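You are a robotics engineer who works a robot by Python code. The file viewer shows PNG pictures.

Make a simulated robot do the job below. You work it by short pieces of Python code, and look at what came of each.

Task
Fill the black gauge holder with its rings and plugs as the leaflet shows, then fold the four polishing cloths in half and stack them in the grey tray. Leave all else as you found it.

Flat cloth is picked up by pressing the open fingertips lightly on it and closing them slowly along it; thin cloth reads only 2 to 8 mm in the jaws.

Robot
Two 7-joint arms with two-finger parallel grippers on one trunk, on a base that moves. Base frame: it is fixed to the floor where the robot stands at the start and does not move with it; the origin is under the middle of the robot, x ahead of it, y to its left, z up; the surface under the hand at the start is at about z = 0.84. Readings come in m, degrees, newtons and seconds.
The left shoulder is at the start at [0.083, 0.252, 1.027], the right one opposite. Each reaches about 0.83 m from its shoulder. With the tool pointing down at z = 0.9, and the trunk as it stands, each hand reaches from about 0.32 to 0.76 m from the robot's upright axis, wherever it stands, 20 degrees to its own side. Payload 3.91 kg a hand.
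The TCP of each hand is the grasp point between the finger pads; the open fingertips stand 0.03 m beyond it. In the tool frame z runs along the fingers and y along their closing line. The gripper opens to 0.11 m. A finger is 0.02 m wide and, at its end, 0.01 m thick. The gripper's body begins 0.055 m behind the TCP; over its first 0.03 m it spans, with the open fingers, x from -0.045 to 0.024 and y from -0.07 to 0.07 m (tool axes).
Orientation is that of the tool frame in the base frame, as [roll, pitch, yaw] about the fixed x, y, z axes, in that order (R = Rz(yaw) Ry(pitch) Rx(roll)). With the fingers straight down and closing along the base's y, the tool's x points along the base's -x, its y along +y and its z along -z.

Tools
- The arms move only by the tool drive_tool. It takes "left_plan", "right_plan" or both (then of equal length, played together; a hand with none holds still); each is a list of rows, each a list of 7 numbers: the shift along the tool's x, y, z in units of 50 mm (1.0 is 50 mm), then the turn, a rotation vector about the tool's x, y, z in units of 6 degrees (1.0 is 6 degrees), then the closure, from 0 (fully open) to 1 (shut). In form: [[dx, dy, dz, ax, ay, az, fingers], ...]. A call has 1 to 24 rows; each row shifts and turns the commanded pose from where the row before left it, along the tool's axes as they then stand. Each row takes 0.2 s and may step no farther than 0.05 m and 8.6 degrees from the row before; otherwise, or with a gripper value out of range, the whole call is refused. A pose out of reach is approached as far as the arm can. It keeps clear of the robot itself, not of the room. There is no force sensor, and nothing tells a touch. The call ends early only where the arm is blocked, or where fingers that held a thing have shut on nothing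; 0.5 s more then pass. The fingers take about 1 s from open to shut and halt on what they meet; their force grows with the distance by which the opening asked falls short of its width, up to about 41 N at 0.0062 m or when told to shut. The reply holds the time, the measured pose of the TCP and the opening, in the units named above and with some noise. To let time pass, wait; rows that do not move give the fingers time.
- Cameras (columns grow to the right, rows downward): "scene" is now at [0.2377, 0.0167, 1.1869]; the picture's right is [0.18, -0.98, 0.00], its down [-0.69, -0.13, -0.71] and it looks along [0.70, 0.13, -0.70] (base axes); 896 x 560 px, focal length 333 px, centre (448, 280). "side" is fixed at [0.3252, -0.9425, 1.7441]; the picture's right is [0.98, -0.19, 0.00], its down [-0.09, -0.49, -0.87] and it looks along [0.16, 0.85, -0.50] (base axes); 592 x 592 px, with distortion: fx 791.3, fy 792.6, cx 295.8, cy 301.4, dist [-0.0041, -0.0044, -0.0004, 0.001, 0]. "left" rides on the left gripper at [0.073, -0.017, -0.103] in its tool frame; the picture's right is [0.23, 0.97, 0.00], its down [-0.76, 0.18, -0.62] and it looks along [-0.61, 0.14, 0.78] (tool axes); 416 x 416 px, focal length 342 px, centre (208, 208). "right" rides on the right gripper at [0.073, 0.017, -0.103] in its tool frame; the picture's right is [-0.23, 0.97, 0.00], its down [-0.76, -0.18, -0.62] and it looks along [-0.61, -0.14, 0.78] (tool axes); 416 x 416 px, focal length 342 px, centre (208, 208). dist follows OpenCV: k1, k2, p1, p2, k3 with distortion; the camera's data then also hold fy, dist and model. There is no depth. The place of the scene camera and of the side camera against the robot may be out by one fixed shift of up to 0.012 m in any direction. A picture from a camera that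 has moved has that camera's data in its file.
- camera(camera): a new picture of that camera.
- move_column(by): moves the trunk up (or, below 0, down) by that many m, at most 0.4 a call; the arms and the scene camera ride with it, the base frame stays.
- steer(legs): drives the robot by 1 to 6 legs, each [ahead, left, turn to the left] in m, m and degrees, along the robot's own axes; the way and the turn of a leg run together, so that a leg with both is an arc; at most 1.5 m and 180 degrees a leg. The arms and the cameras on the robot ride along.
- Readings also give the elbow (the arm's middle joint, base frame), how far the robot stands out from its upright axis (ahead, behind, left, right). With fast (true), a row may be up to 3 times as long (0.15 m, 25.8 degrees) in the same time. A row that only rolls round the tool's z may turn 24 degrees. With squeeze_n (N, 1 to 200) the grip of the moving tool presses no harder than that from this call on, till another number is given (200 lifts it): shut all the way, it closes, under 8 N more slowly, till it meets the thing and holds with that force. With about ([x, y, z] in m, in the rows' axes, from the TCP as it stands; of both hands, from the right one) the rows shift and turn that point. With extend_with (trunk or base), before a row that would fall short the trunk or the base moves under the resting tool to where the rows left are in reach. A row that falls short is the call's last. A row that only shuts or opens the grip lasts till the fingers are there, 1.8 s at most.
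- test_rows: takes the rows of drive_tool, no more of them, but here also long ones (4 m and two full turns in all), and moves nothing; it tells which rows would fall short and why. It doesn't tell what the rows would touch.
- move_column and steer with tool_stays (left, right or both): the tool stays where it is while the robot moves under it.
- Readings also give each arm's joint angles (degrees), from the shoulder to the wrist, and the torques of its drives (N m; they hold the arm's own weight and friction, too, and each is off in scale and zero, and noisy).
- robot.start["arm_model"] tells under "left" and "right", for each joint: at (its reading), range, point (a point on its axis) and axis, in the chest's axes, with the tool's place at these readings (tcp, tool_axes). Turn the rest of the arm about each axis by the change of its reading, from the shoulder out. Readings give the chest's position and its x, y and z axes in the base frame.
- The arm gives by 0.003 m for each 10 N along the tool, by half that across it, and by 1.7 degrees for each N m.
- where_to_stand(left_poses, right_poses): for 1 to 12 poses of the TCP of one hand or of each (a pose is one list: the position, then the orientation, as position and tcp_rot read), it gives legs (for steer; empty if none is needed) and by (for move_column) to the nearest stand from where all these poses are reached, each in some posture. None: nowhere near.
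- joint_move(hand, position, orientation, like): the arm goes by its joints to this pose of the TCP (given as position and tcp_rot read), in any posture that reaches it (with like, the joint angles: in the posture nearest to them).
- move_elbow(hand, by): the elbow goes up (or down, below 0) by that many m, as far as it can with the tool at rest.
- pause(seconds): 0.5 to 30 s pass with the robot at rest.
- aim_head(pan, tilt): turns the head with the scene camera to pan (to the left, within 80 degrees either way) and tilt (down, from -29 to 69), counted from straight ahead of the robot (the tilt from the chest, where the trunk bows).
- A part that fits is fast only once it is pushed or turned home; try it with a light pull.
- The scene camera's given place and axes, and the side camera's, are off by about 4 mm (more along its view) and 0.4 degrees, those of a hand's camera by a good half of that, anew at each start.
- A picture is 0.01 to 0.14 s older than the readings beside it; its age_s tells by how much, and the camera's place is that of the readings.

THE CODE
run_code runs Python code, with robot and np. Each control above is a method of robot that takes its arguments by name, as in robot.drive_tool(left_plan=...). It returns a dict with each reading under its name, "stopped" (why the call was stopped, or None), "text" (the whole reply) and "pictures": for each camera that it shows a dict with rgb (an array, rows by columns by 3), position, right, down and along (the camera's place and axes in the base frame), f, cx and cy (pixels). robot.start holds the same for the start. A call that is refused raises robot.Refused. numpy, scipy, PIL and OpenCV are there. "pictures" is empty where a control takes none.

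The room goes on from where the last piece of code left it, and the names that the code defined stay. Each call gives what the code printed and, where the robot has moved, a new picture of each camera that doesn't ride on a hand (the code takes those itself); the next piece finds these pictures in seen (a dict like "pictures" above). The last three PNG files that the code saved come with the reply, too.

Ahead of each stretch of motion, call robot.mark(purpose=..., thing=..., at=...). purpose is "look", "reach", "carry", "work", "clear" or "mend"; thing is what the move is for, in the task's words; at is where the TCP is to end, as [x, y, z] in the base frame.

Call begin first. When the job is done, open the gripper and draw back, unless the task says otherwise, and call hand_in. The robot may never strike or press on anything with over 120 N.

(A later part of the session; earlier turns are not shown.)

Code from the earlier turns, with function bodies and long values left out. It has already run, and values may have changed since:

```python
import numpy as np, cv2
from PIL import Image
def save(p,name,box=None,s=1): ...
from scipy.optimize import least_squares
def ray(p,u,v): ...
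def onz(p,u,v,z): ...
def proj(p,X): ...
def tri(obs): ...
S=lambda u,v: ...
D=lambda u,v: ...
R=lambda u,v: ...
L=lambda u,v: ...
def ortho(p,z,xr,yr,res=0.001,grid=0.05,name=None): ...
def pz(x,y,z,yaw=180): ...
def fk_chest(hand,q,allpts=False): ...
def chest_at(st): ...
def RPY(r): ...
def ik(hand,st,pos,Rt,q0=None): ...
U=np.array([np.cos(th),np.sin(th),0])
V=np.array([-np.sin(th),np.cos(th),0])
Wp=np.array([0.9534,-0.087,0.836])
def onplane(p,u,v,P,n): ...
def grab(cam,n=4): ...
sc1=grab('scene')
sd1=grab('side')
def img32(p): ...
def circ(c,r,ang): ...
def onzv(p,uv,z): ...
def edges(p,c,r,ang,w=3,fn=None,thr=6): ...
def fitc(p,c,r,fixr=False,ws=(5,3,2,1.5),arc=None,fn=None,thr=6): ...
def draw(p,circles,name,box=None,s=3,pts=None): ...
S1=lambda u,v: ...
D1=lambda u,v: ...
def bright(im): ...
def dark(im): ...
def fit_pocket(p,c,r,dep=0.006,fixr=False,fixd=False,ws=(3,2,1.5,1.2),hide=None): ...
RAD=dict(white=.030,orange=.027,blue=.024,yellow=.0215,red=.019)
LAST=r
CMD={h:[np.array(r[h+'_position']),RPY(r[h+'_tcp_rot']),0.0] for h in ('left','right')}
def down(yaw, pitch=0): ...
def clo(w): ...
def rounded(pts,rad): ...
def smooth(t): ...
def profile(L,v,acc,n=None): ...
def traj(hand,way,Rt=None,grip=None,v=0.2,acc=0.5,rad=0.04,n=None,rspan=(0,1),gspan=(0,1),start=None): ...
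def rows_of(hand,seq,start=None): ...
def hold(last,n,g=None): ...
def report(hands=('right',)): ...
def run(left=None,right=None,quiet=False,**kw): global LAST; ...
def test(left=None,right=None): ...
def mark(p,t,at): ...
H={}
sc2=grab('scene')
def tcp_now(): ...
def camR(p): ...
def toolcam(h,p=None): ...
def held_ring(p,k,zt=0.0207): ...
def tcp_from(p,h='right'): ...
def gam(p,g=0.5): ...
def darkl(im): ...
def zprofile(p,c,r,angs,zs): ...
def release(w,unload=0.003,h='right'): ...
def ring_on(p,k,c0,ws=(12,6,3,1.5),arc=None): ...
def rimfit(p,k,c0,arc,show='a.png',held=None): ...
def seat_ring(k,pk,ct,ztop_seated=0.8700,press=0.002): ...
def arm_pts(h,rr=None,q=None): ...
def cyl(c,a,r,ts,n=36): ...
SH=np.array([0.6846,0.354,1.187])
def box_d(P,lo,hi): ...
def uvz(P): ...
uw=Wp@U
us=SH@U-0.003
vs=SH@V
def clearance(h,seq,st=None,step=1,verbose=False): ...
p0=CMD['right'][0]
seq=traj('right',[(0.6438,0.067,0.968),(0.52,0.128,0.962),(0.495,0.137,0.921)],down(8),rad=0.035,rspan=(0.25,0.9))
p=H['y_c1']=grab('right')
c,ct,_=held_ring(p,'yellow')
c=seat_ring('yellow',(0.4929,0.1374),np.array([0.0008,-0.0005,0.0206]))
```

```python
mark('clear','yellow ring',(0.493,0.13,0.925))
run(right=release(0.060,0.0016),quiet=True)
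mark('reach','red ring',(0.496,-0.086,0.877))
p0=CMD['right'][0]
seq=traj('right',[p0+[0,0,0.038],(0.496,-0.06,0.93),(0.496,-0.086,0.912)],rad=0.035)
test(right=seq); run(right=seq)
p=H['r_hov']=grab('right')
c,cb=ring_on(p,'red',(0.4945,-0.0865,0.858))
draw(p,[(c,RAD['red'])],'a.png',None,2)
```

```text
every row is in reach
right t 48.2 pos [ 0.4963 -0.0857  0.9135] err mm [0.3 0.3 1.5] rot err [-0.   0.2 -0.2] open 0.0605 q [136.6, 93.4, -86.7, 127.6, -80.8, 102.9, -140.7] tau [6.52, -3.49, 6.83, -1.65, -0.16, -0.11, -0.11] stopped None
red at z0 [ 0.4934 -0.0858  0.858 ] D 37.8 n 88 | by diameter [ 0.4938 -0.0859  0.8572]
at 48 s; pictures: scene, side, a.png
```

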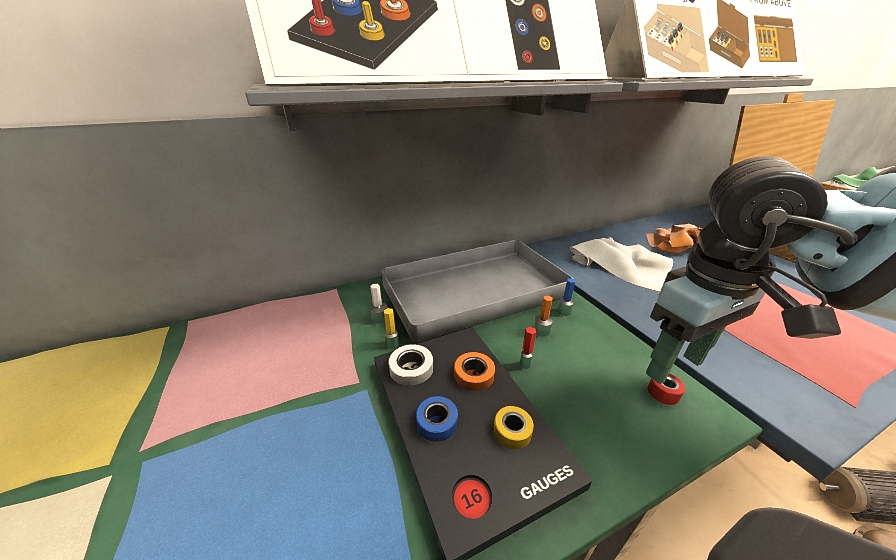

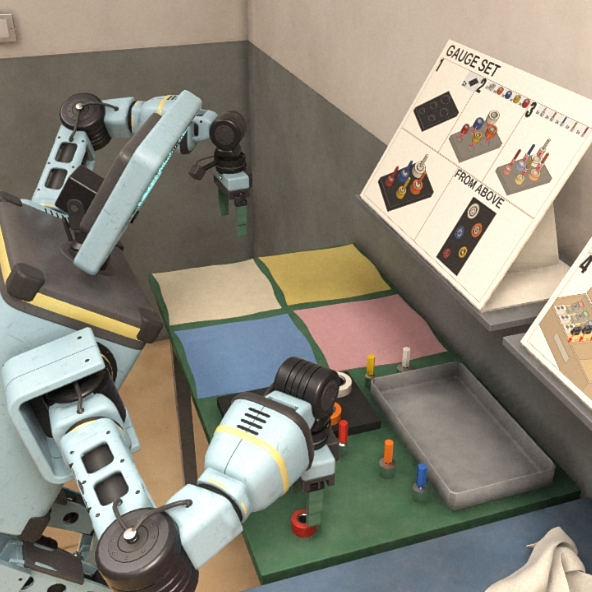

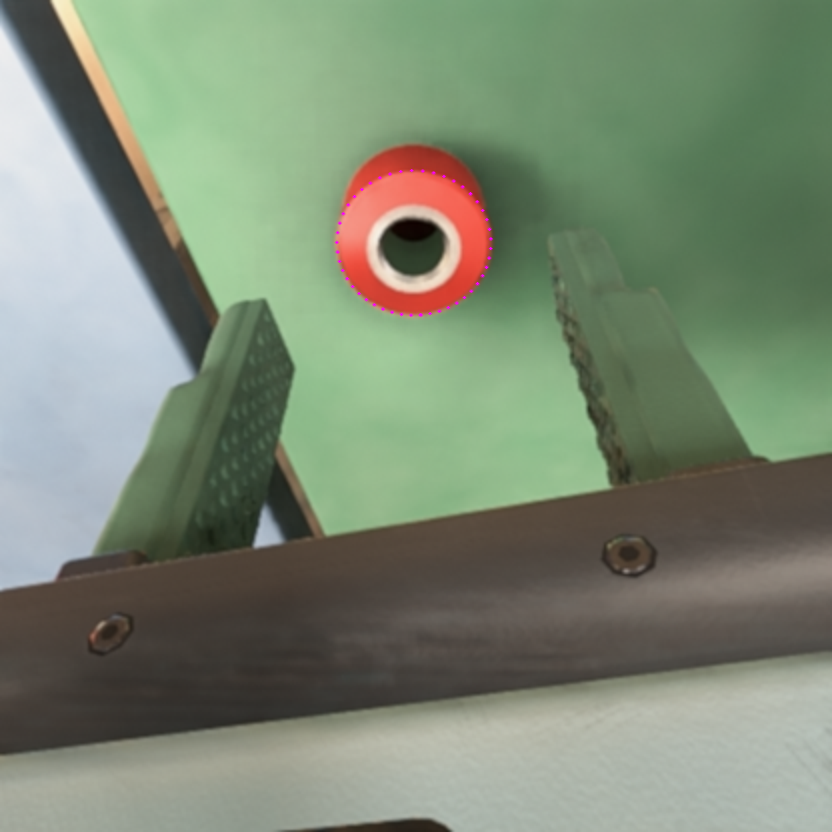

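```python
run(right=traj('right',[(0.4947,-0.0854,0.8765)],v=0.1,acc=0.3),quiet=True)
run(right=hold(CMD['right'],1,clo(0.028)))
p=H['r_grip']=grab('right'); c,ct,_=held_ring(p,'red'); print(c,ct)
assert abs(LAST['right_opening']-0.037)<0.002
mark('carry','red ring',(0.443,0.205,0.889))
seq=traj('right',[(0.4947,-0.0854,0.93),(0.45,0.18,0.938),(0.4428,0.205,0.92)],rad=0.04)
test(right=seq); run(right=seq)
p=H['r_c1']=grab('right'); c,ct,_=held_ring(p,'red'); print(c,ct)
f=rimfit(p,'red',(0.4415,0.2048,0.854),[(-66,67)],held=c)
```

```text
right t 50.1 pos [ 0.4947 -0.0848  0.8775] err mm [0.  0.6 1. ] rot err [-0.1  0.2 -0.2] open 0.0363 q [132.3, 94.8, -89.4, 129.2, -85.0, 97.2, -141.1] tau [6.72, -2.51, 7.48, -1.54, -0.08, -0.05, -0.14] stopped None
[ 0.4942 -0.0856  0.8571] [ 0.0003 -0.0006  0.0206]
every row is in reach
right t 52.7 pos [0.4432 0.2064 0.9207] err mm [0.4 1.4 0.7] rot err [-0.   0.2 -0.2] open 0.0363 q [141.2, 41.5, -90.4, 132.9, -73.1, 89.2, -84.5] tau [13.26, -0.69, 7.55, -3.36, -0.18, -0.21, -0.21] stopped None
[0.4424 0.2057 0.9011] [ 0.0007 -0.0004  0.0195]
rim [0.4417 0.2046 0.853 ] D 38.2 24 24 0.08 | fixed D [0.4424 0.2045 0.853 ] 0.09
rim [0.4413 0.2046 0.854 ] D 38.01 24 24 0.08 | fixed D [0.4422 0.2045 0.854 ] 0.1
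rim [0.4408 0.2047 0.855 ] D 37.68 24 24 0.07 | fixed D [0.4419 0.2046 0.855 ] 0.11
at 53 s; pictures: scene, side, a.png
```

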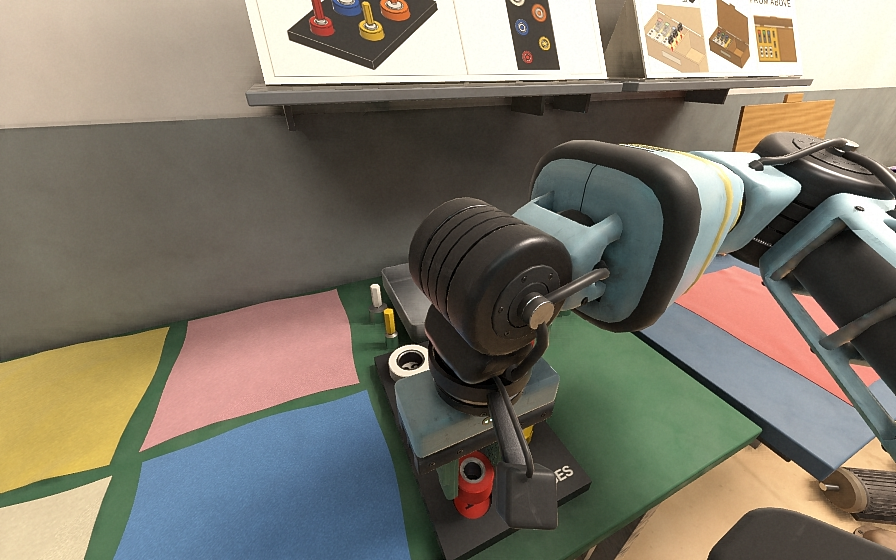

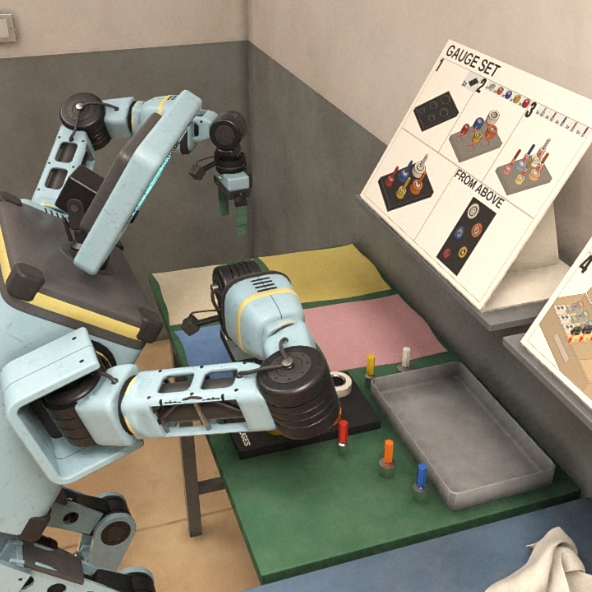

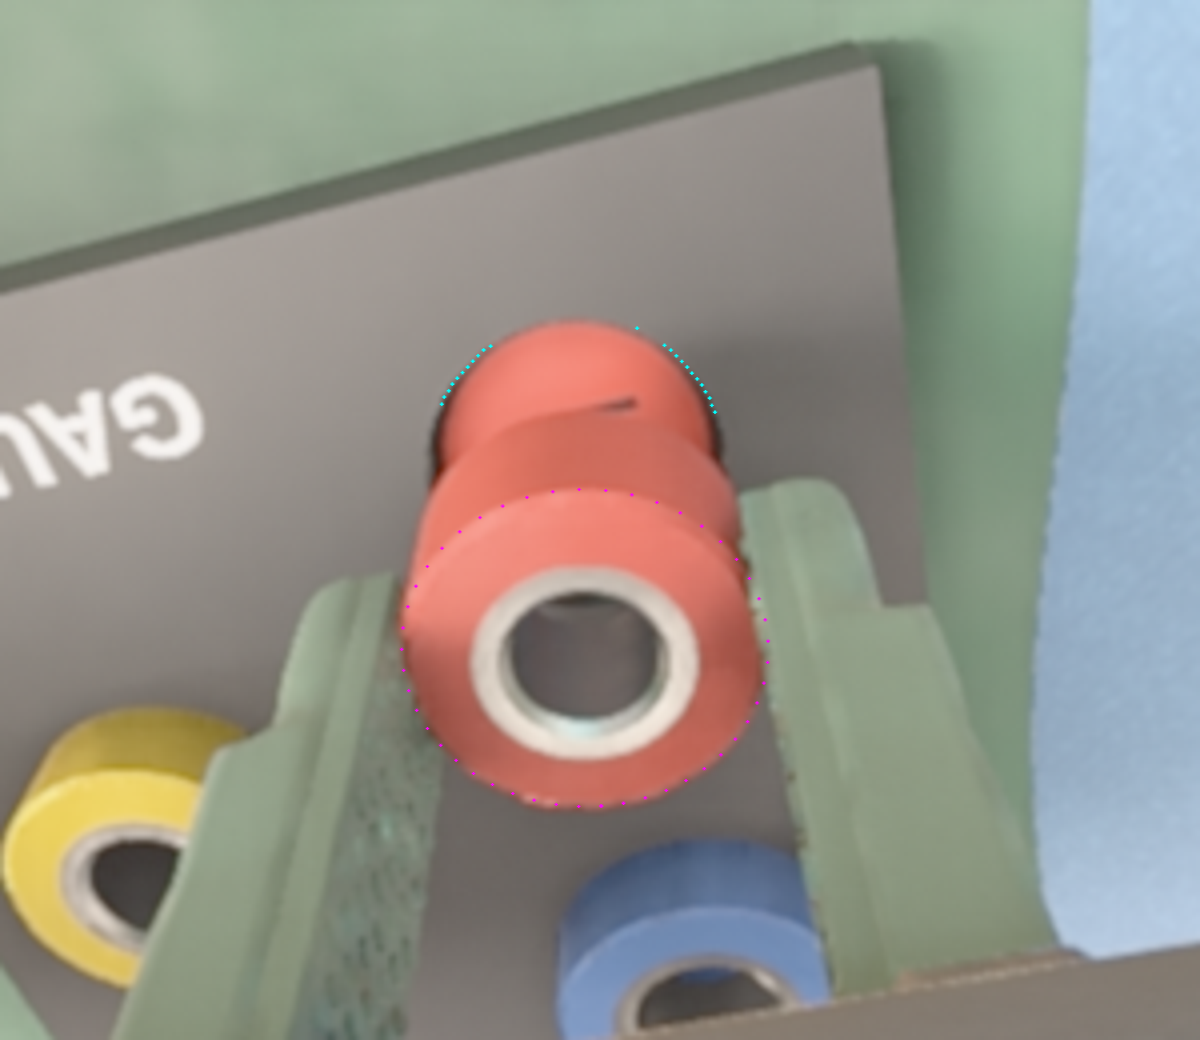

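```python
p=H['r_c1']
f=fitc(p,(0.442,0.2045,0.854),0.01955,ws=(2,2,1.5),arc=[(-78,-30),(30,79),(174,187)],fn=darkl,thr=2); print(f['c'],f['r']*2000,f['n'],f['N'],f['rms'])
def redness(im): return im[...,0]-im[...,1]
g=fitc(p,(0.442,0.2045,0.8487),0.0172,ws=(3,2,1.5),arc=[(-75,-30),(30,76)],fn=redness,thr=2); print(g['c'],g['r']*2000,g['n'],g['N'],g['rms'])
g2=fitc(p,(0.442,0.2045,0.854),0.01955,fixr=True,ws=(3,2,1.5),arc=[(-15,16)],fn=redness,thr=2); print(g2['c'])
# held ring from its steel bush
P,Rt=tcp_from(p); b=fitc(p,P+Rt@[0.0005,-0.0005,0.0198],0.0118,ws=(4,2,1.5)); print(Rt.T@(b['c']-P),b['r']*2000,b['n'])
draw(gam(p),[],'a.png',(150,60,270,220),8,np.r_[f['e'],g['e'],b['e']])
```

```text
[0.4424 0.2045 0.854 ] 39.22830095976056 37 37 0.10306575937476734
[0.4422 0.2044 0.8487] 35.40341034540969 31 31 0.012781593323102358
[0.4424 0.2044 0.854 ]
[-0.0001 -0.0006  0.0198] 23.49954468024696 90
at 53 s; pictures: a.png
```

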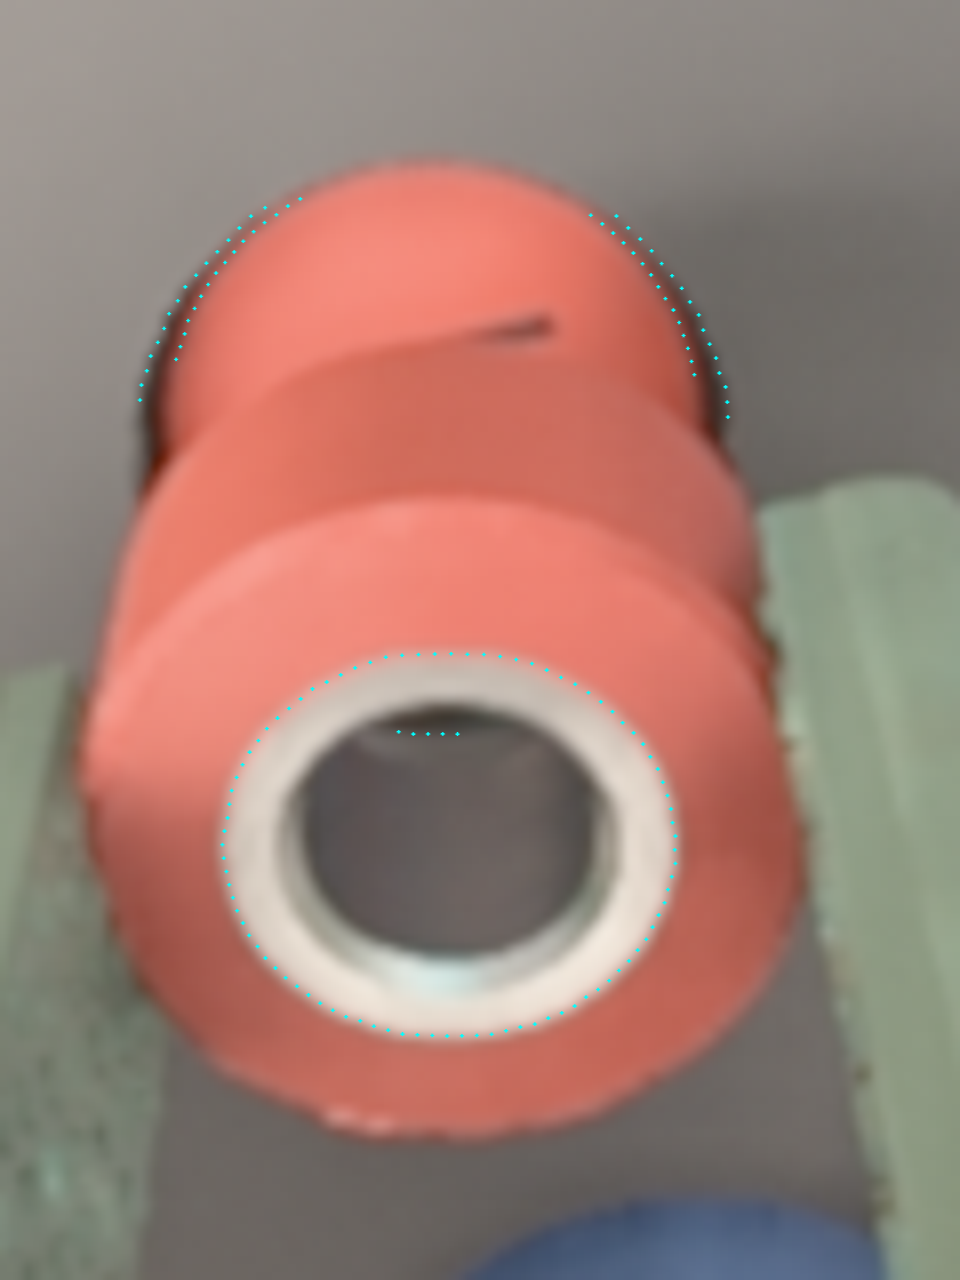

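```python
c=seat_ring('red',(0.4424,0.2045),np.array([0.0005,-0.0005,0.0202]))
```

```text
low hover, ring [0.4425 0.2046 0.879 ] trim mm [-0.07 -0.06  0.  ]
right t 54.7 pos [0.4434 0.2051 0.8897] err mm [0.9 1.3 2.2] rot err [-0.   0.3 -0.2] open 0.0363 q [137.5, 41.8, -92.8, 134.3, -78.4, 87.4, -83.8] tau [11.95, -0.89, 6.34, -1.9, 0.13, -0.17, -0.24] stopped None
ring top [0.4423 0.2047 0.8706] [ 0.0009 -0.0003  0.0193]
at 55 s; pictures: scene, side, a.png
```

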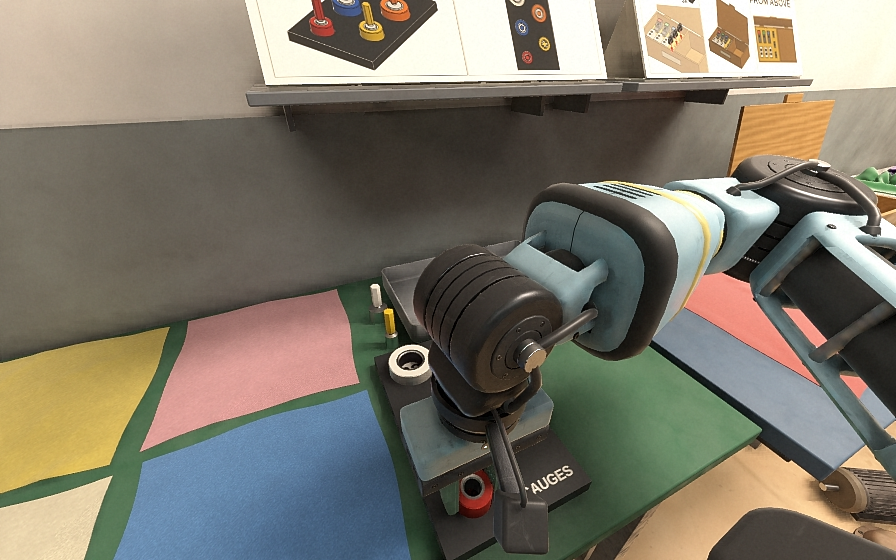

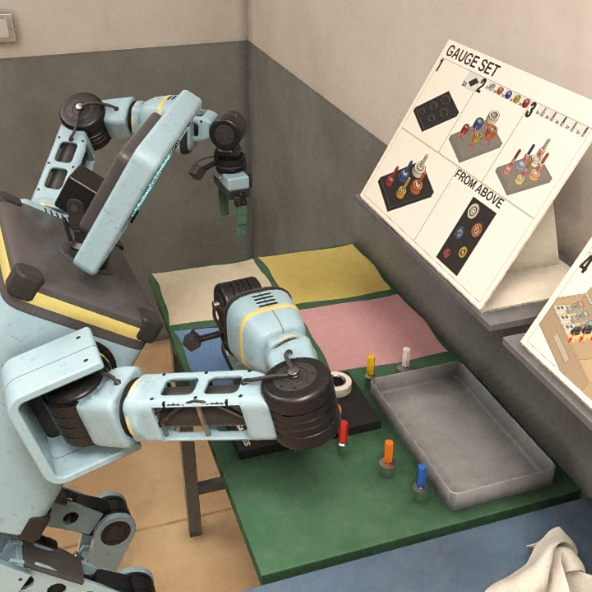

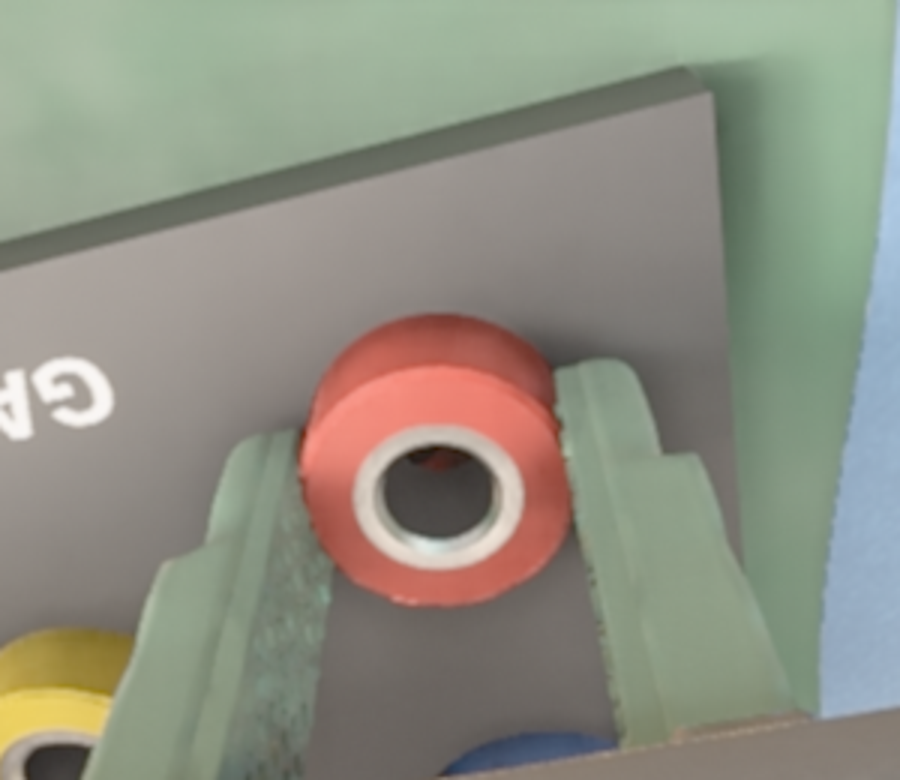

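```python
def crop(p,box,s): return np.array(Image.fromarray(gam(p,0.7)['rgb']).crop(box).resize((int((box[2]-box[0])*s),int((box[3]-box[1])*s)),Image.BICUBIC))
a=crop(H['y_hov'],(85,0,185,100),6); b=crop(H['o_hov'],(190,175,290,275),6); c=crop(H['w_hov'],(180,180,280,280),6); d=crop(H['w_c1'],(195,175,295,275),6)
Image.fromarray(np.vstack([np.hstack([a,b]),np.hstack([c,d])])).save('a.png')
a=crop(sc2,(360,275,420,360),10); b=crop(sc1,(515,270,585,375),850/105)
Image.fromarray(np.hstack([a,b[:850]])).save('b.png')
a=crop(sd1,(355,335,425,395),9);b=crop(sd1,(330,410,440,510),5.4)
Image.fromarray(np.hstack([a,b[:540]])).save('c.png')
```

```text
at 55 s; pictures: a.png, b.png, c.png
```

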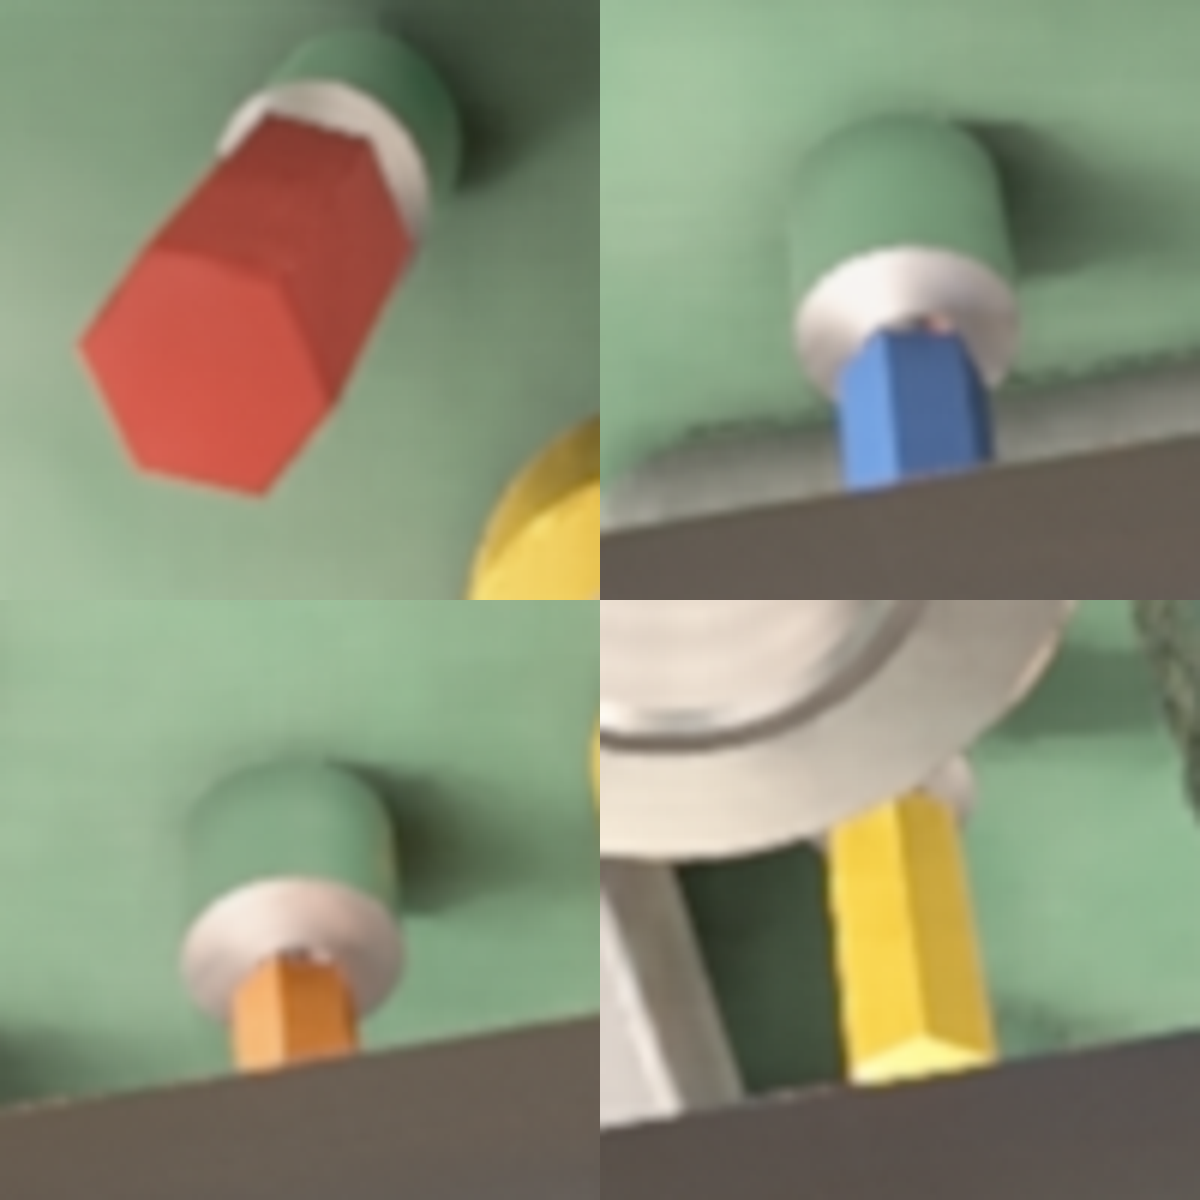

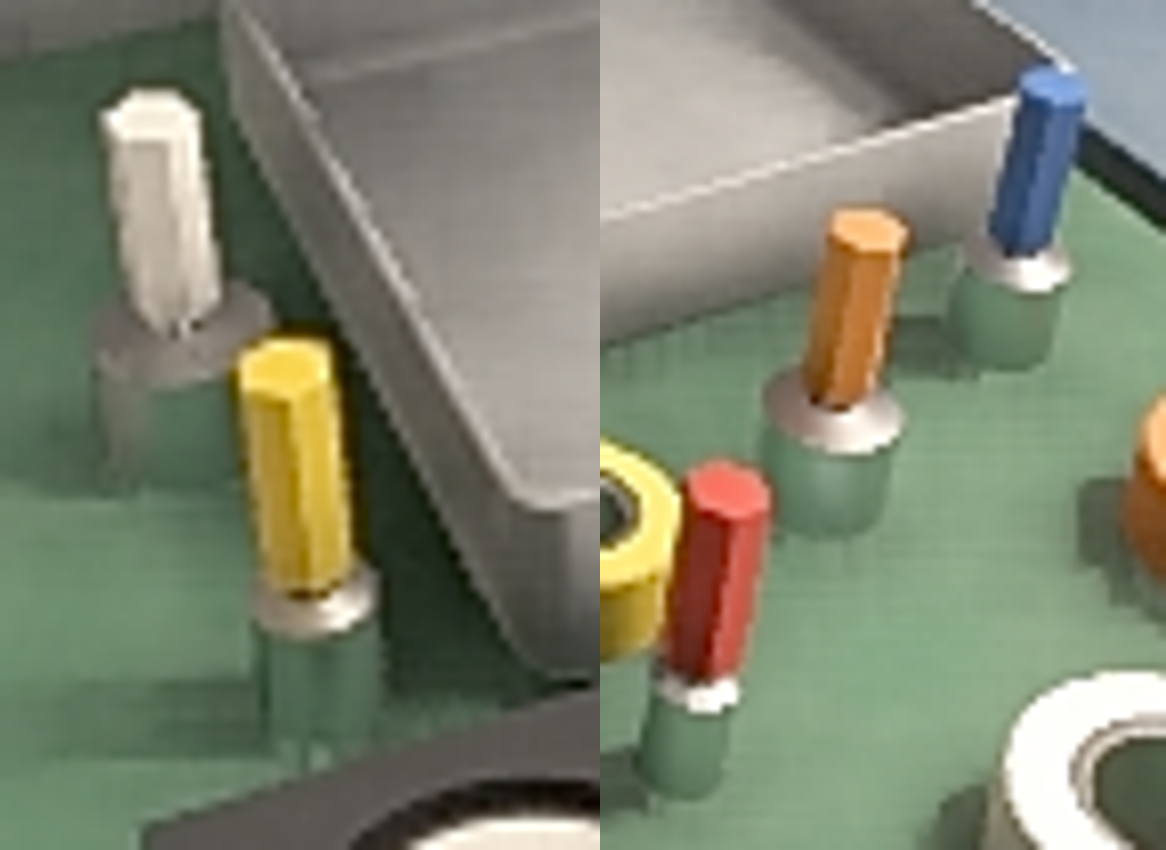

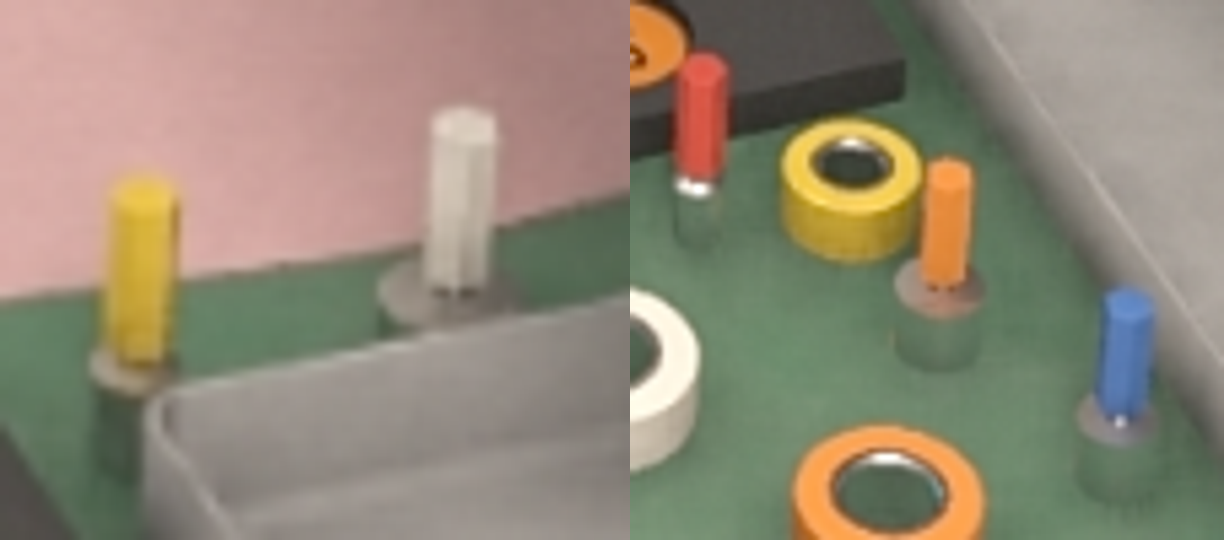

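```python
ZT=0.838
def solve(obs,x0,model):
    s=least_squares(lambda q:np.concatenate([proj(p,model(q,tag))[0]-uv for p,tag,uv in obs]),x0,x_scale=1e-3); return s
# red plug from the hand picture above the yellow ring
p=H['y_hov']; T=lambda u,v:np.array([85+u/6,v/6])
top=[(152,246),(280,270),(337,400),(266,498),(136,467),(77,345)]
for z in (0.904,0.906,0.908):
    X=np.array([onz(p,*T(*q),z) for q in top]); c=X.mean(0); d=X-c
    print(z,c,np.linalg.norm(d,axis=1).mean(),np.degrees(np.arctan2(d[:,1],d[:,0])).round(0))
for z in (0.858,0.860,0.862):
    f=fitc(p,onz(p,*T(322,185),z),0.008,ws=(3,2,1.5),arc=[(-80,81)]); print('cone base',f['c'],f['r']*2000,f['n'])
for z in (0.866,0.868,0.870): print('handle foot',[onz(p,*T(*q),z) for q in [(272,112),(370,136),(417,243)]])
print('top verts',[onz(p,*T(*q),0.906) for q in top[:3]])
for nm,k,uv,r_ in (('o_hov','blue',(190+307/6,175+333/6),0.012),('w_hov','orange',(180+293/6,180+360/6),0.014)):
    p=H[nm]
    for z in (0.858,0.860,0.862):
        f=fitc(p,onz(p,*uv,z),r_,ws=(3,2,1.5),arc=[(-120,121)]); print(k,'cone base',f['c'],f['r']*2000,f['n'])
p=H['o_hov']; print('blue foot',[onz(p,190+(u-600)/6,175+v/6,0.868) for u,v in [(840,375),(884,328),(958,331),(990,378)]], onz(p,190+305/6,175+114/6,ZT))
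p=H['w_hov']; print('orange foot',[onz(p,180+u/6,180+(v-600)/6,0.868) for u,v in [(232,988),(277,953),(338,960),(356,1005)]], onz(p,180+287/6,180+159/6,ZT))
p=H['w_c1']; print('yellow top',[onz(p,195+(u-600)/6,175+(v-600)/6,0.906) for u,v in [(850,1073),(921,1035),(998,1058)]])
```

```text
0.904 [0.5931 0.066  0.904 ] 0.007372206503871107 [ 164.  105.   45.  -15.  -77. -135.]
0.906 [0.5929 0.0668 0.906 ] 0.007253586930196603 [ 164.  105.   45.  -15.  -77. -135.]
0.908 [0.5927 0.0675 0.908 ] 0.007134967356522077 [ 164.  105.   45.  -15.  -77. -135.]
cone base [0.5929 0.0655 0.858 ] 15.746648751285306 49
cone base [0.5928 0.066  0.86  ] 15.574579056430688 49
cone base [0.5926 0.0665 0.862 ] 15.376006616402966 49
handle foot [array([0.5861, 0.0681, 0.866 ]), array([0.591 , 0.0729, 0.866 ]), array([0.5983, 0.0713, 0.866 ])]
handle foot [array([0.586 , 0.0686, 0.868 ]), array([0.5909, 0.0734, 0.868 ]), array([0.5981, 0.0718, 0.868 ])]
handle foot [array([0.586 , 0.0692, 0.87  ]), array([0.5908, 0.0738, 0.87  ]), array([0.5979, 0.0723, 0.87  ])]
top verts [array([0.5862, 0.0687, 0.906 ]), array([0.591 , 0.0738, 0.906 ]), array([0.598 , 0.0719, 0.906 ])]
blue cone base [ 0.6885 -0.0585  0.858 ] 23.82964926728516 81
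blue cone base [ 0.6866 -0.0586  0.86  ] 23.53641550040826 81
blue cone base [ 0.6848 -0.0587  0.862 ] 23.241468743083384 81
orange cone base [0.6541 0.006  0.858 ] 27.903752477061936 79
orange cone base [0.6522 0.006  0.86  ] 27.589740197436623 79
orange cone base [0.6503 0.006  0.862 ] 27.29236045361261 79
blue foot [array([ 0.6843, -0.066 ,  0.868 ]), array([ 0.6783, -0.0613,  0.868 ]), array([ 0.6793, -0.0541,  0.868 ]), array([ 0.686 , -0.0509,  0.868 ])] [ 0.6744 -0.057   0.838 ]
orange foot [array([ 0.6481, -0.0015,  0.868 ]), array([0.6428, 0.0041, 0.868 ]), array([0.6446, 0.0112, 0.868 ]), array([0.6522, 0.0131, 0.868 ])] [0.6377 0.007  0.838 ]
yellow top [array([0.6877, 0.2397, 0.906 ]), array([0.6833, 0.2463, 0.906 ]), array([0.6869, 0.2532, 0.906 ])]
at 55 s; pictures: none, as the robot has not moved
```

```python
GT=np.array([0.0013,-0.0005,0.016])
def plug_tcp(xy,Rm,z=0.893): return np.array([xy[0],xy[1],z])-Rm@GT
Rw=down(18,20); g=plug_tcp((0.767,0.260),Rw); print(g)
hov=g+np.array([-0.026,-0.0085,0.027])
p0=CMD['right'][0]+[0,0,0.0015]
st0=[p0,CMD['right'][1],clo(0.054)]
seq=traj('right',[p0+[0,0,0.05],(0.60,0.225,0.962),(0.705,0.243,0.958),hov],Rw,clo(0.042),rad=0.04,rspan=(0.15,0.7),gspan=(0.3,0.7),start=st0)
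clearance('right',seq+[[g,Rw,0],[g+[0,0,0.012],Rw,0]],verbose=True)
test(right=seq+[[g,Rw,0.6]])
```

```text
[0.7628 0.2592 0.9085]
0 [0.443 0.204 0.898] [139.  42. -92. 135. -77.  88. -83.] {'shelf': 181, 'wall': 379, 'table': 114, 'ikerr': 0} [ 0.49 -0.1   1.09]
1 [0.448 0.205 0.925] [141.  42. -90. 133. -73.  90. -85.] {'shelf': 179, 'wall': 383, 'table': 141, 'ikerr': 0} [ 0.49 -0.1   1.11]
2 [0.48  0.209 0.944] [142.  42. -89. 127. -74.  92. -91.] {'shelf': 163, 'wall': 369, 'table': 159, 'ikerr': 0} [ 0.49 -0.1   1.11]
3 [0.517 0.214 0.95 ] [142.  41. -89. 123. -78.  92. -98.] {'shelf': 145, 'wall': 347, 'table': 163, 'ikerr': 0} [ 0.49 -0.1   1.11]
4 [0.555 0.219 0.955] [ 142.   41.  -90.  118.  -83.   91. -104.] {'shelf': 127, 'wall': 311, 'table': 166, 'ikerr': 0} [ 0.49 -0.1   1.11]
5 [0.593 0.224 0.96 ] [ 142.   40.  -91.  113.  -87.   89. -111.] {'shelf': 106, 'wall': 275, 'table': 168, 'ikerr': 0} [ 0.49 -0.09  1.11]
6 [0.63  0.23  0.961] [ 141.   39.  -91.  107.  -92.   86. -117.] {'shelf': 81, 'wall': 239, 'table': 167, 'ikerr': 0} [ 0.5  -0.09  1.11]
7 [0.668 0.237 0.959] [ 140.   36.  -92.  100.  -93.   84. -122.] {'shelf': 48, 'wall': 202, 'table': 165, 'ikerr': 0} [ 0.5  -0.07  1.1 ]
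8 [0.705 0.244 0.952] [ 138.   33.  -92.   90.  -94.   83. -128.] {'shelf': 17, 'wall': 164, 'table': 158, 'ikerr': 0} [ 0.51 -0.05  1.1 ]
9 [0.729 0.249 0.941] [ 137.   31.  -93.   84.  -95.   81. -132.] {'shelf': 8, 'wall': 139, 'table': 146, 'ikerr': 0} [ 0.51 -0.04  1.09]
10 [0.737 0.251 0.935] [ 136.   30.  -93.   82.  -95.   80. -133.] {'shelf': 9, 'wall': 132, 'table': 141, 'ikerr': 0} [ 0.52 -0.03  1.09]
11 [0.763 0.259 0.908] [ 133.   26.  -94.   75.  -96.   77. -136.] {'shelf': 30, 'wall': 105, 'table': 114, 'ikerr': 0} [ 0.52 -0.01  1.07]
12 [0.763 0.259 0.92 ] [ 134.   26.  -94.   74.  -95.   78. -137.] {'shelf': 19, 'wall': 105, 'table': 126, 'ikerr': 0} [ 0.52 -0.01  1.08]
right {'shelf': (0.0079, 9), 'wall': (0.1048, 12), 'table': (0.1138, 11), 'ikerr': (-0.0, 12)} q end [ 134.   26.  -94.   74.  -95.   78. -137.]
every row is in reach
at 55 s; pictures: scene, side
```

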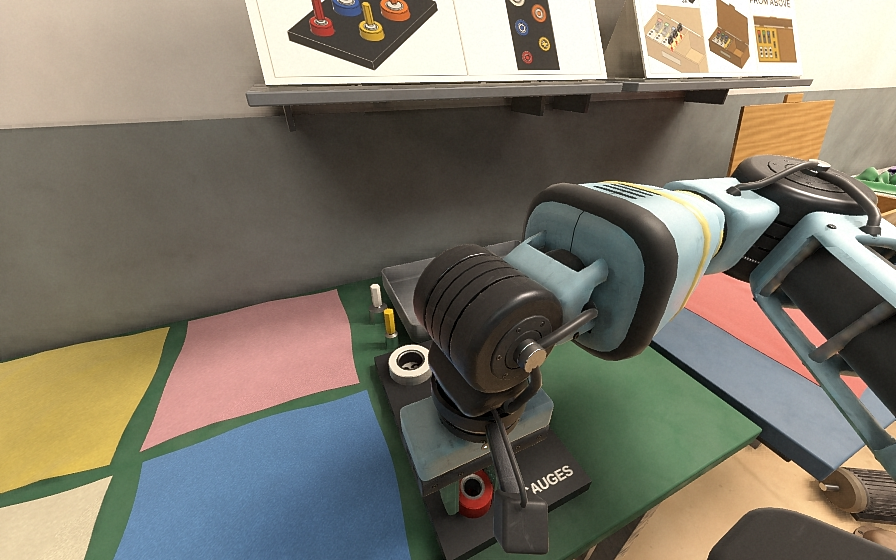

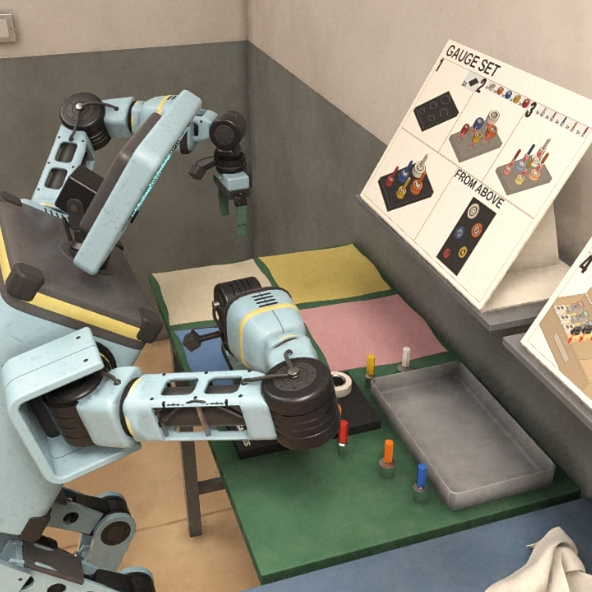

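```python
Rw=down(18,25); g=plug_tcp((0.767,0.260),Rw); print(g)
hov=g+np.array([-0.028,-0.006,0.019])
seq=traj('right',[p0+[0,0,0.045],(0.60,0.228,0.95),(0.695,0.245,0.947),hov],Rw,clo(0.042),rad=0.03,rspan=(0.15,0.7),gspan=(0.3,0.7),start=st0)
w=clearance('right',seq+[[g,Rw,0],[g+[0,0,0.012],Rw,0]])
assert w['shelf'][0]>0.02
mark('clear','red ring',(0.45,0.205,0.93))
run(right=release(0.054,0.0015),quiet=True)
mark('reach','white plug',g)
run(right=seq)
p=H['wp_hov']=grab('right')
save(gam(p,0.7),'a.png',(60,0,360,260),4)
```

```text
[0.7615 0.2588 0.9081]
right {'shelf': (0.0269, 12), 'wall': (0.1121, 12), 'table': (0.1097, 11), 'ikerr': (-0.0, 12)} q end [ 134.   29.  -94.   80. -100.   74. -133.]
right t 58.0 pos [0.7347 0.2528 0.9272] err mm [1.2 0.  0.1] rot err [-0.  -0.  -0.1] open 0.0434 q [134.6, 31.5, -93.1, 86.9, -100.6, 76.7, -128.8] tau [18.58, -0.6, 7.93, -1.11, -0.51, -0.42, -0.06] stopped None
at 58 s; pictures: scene, side, a.png
```

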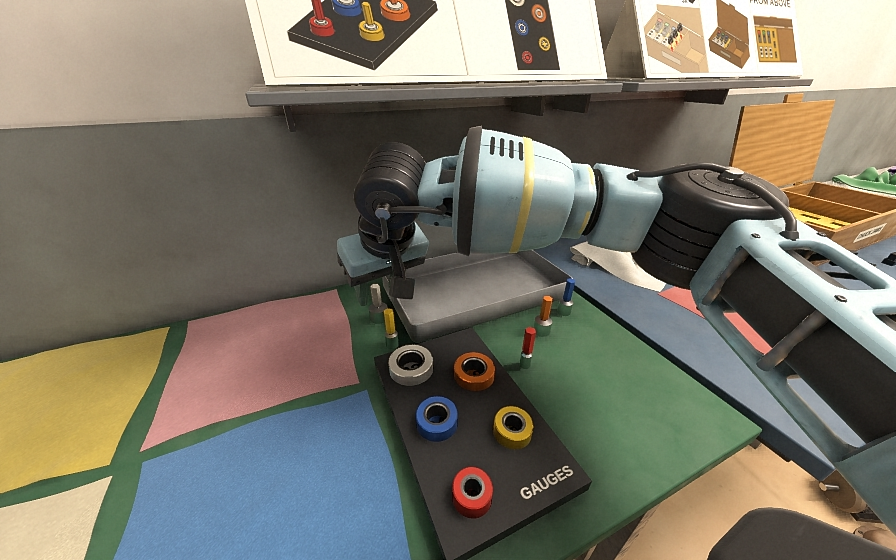

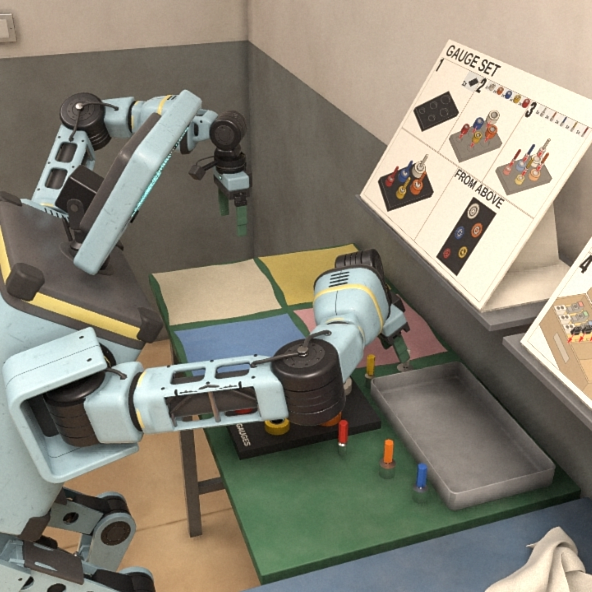

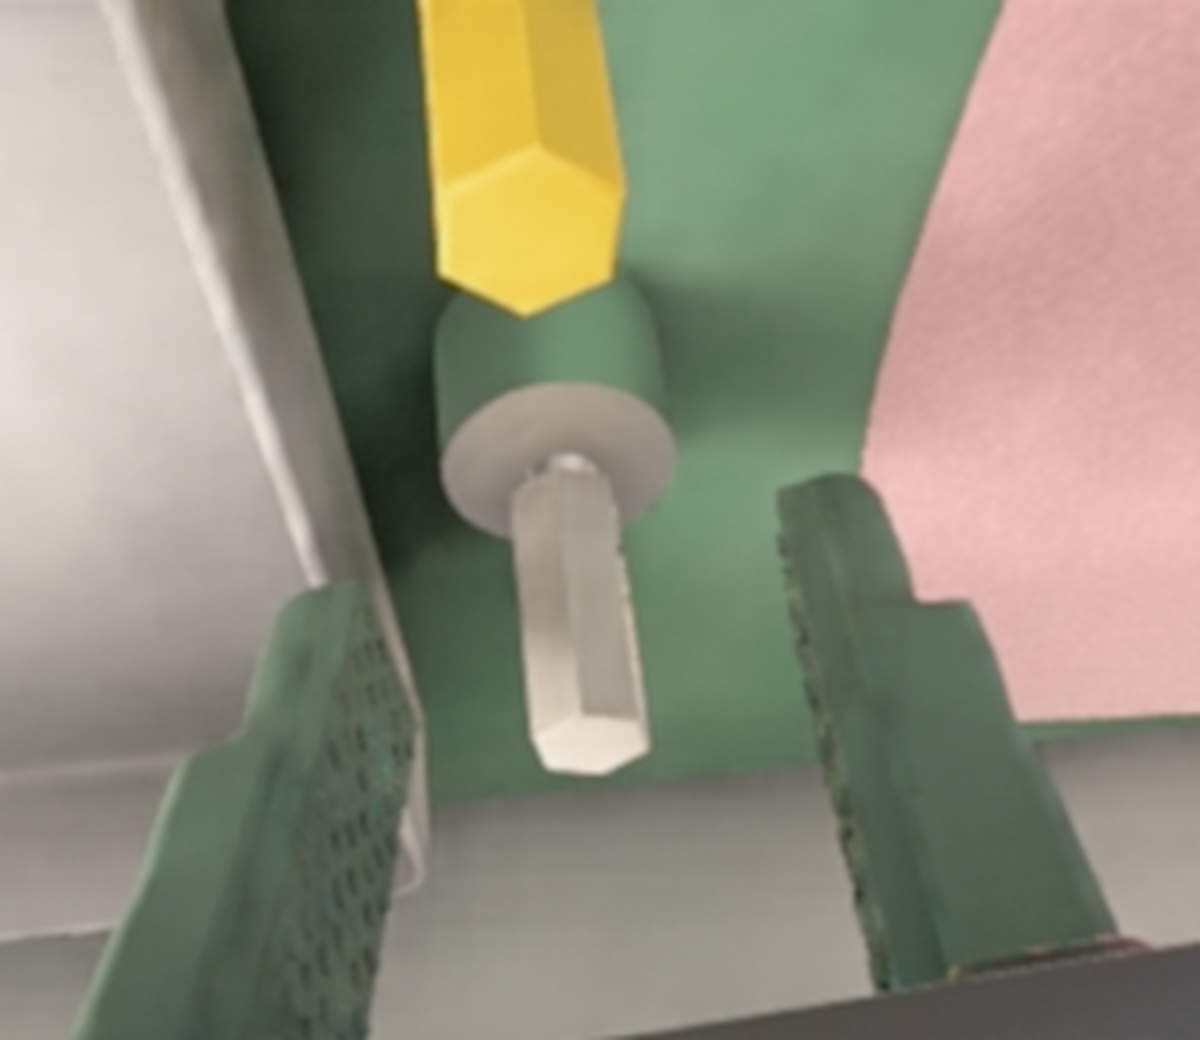

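```python
p=H['wp_hov']; T=lambda u,v:np.array([60+u/4,v/4])
PR=dict(white=.01577,orange=.01377,blue=.01177,yellow=.00977,red=.00777)
for z in (0.858,0.860,0.862):
    f=fitc(p,onz(p,*T(558,463),z),PR['white'],ws=(3,2,1.5),arc=[(-130,131)]); print('cone base',f['c'],f['r']*2000,f['n'])
def hexfit(p,vs,z):
    X=np.array([onz(p,*q,z) for q in vs]); c=X.mean(0); d=X-c; a=np.arctan2(d[:,1],d[:,0])
    print('top',c,round(np.linalg.norm(d,axis=1).mean()*1000,2),'vertex dir',round(np.degrees(np.angle(np.exp(6j*a).sum())/6),1)); return c
for z in (0.902,0.904,0.906): hexfit(p,[T(*q) for q in [(532,737),(579,713),(639,719),(651,748),(606,775),(546,768)]],z)
for z in (0.902,0.904,0.906): hexfit(p,[T(*q) for q in [(441,190),(538,143),(626,189),(613,276),(525,319),(437,274)]],z)
```

```text
cone base [0.77   0.2589 0.858 ] 32.6198874070428 85
cone base [0.7678 0.2586 0.86  ] 32.12314699592541 86
cone base [0.7656 0.2582 0.862 ] 31.62676200888502 86
top [0.771  0.2594 0.902 ] 7.92 vertex dir 17.4
top [0.7677 0.2588 0.904 ] 7.74 vertex dir 17.4
top [0.7643 0.2583 0.906 ] 7.56 vertex dir 17.4
top [0.6957 0.2467 0.902 ] 7.86 vertex dir 0.5
top [0.6941 0.2465 0.904 ] 7.68 vertex dir 0.5
top [0.6924 0.2462 0.906 ] 7.5 vertex dir 0.5
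at 58 s; pictures: none, as the robot has not moved
```

```python
g=plug_tcp((0.766,0.2584),Rw,0.894)-[0.001,0,0]
run(right=traj('right',[g],None,clo(0.032),v=0.08,acc=0.3),quiet=True)
H['wp_pre']=grab('right',2)
run(right=hold(CMD['right'],1,clo(0.003)))
p=H['wp_grip']=grab('right')
def plugfit(p,k,c0,arc=[(-100,101)],ws=(5,3,2,1.5)):
    out=[fitc(p,c0,PR[k],ws=ws,arc=arc)]
    out.append(fitc(p,onz(p,*proj(p,out[0]['c'])[0],c0[2]+0.002),PR[k],ws=(2,1.5),arc=arc))
    a=(PR[k]-out[0]['r'])/(out[1]['r']-out[0]['r']); c=out[0]['c']+a*(out[1]['c']-out[0]['c'])
    P,Rt=tcp_from(p)
    print(k,'plug at z0',out[0]['c'],'D',round(out[0]['r']*2000,2),'n',out[0]['n'],'tool',Rt.T@(out[0]['c']-P),'| by diameter',c,'tool',Rt.T@(c-P))
    return out[0],c
plugfit(H['wp_pre'],'white',(0.766,0.2584,0.8617))
f,c=plugfit(p,'white',(0.766,0.2584,0.8617))
draw(gam(p,0.7),[],'a.png',(110,0,310,250),5,f['e'])
```

```text
right t 59.8 pos [0.7603 0.2579 0.9097] err mm [0.8 0.7 0.6] rot err [-0.   0.1 -0.1] open 0.0139 q [132.4, 28.6, -93.5, 79.8, -101.2, 74.3, -132.7] tau [20.05, 0.45, 8.67, -1.34, -0.35, -0.54, -0.22] stopped None
white plug at z0 [0.7666 0.2582 0.8617] D 31.7 n 67 tool [ 0.0145 -0.002   0.0455] | by diameter [0.766  0.2581 0.8623] tool [ 0.0148 -0.0019  0.0447]
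white plug at z0 [0.7661 0.2593 0.8617] D 31.68 n 67 tool [ 0.0147 -0.0006  0.0461] | by diameter [0.7656 0.2592 0.8622] tool [ 0.015  -0.0006  0.0454]
at 60 s; pictures: scene, side, a.png
```

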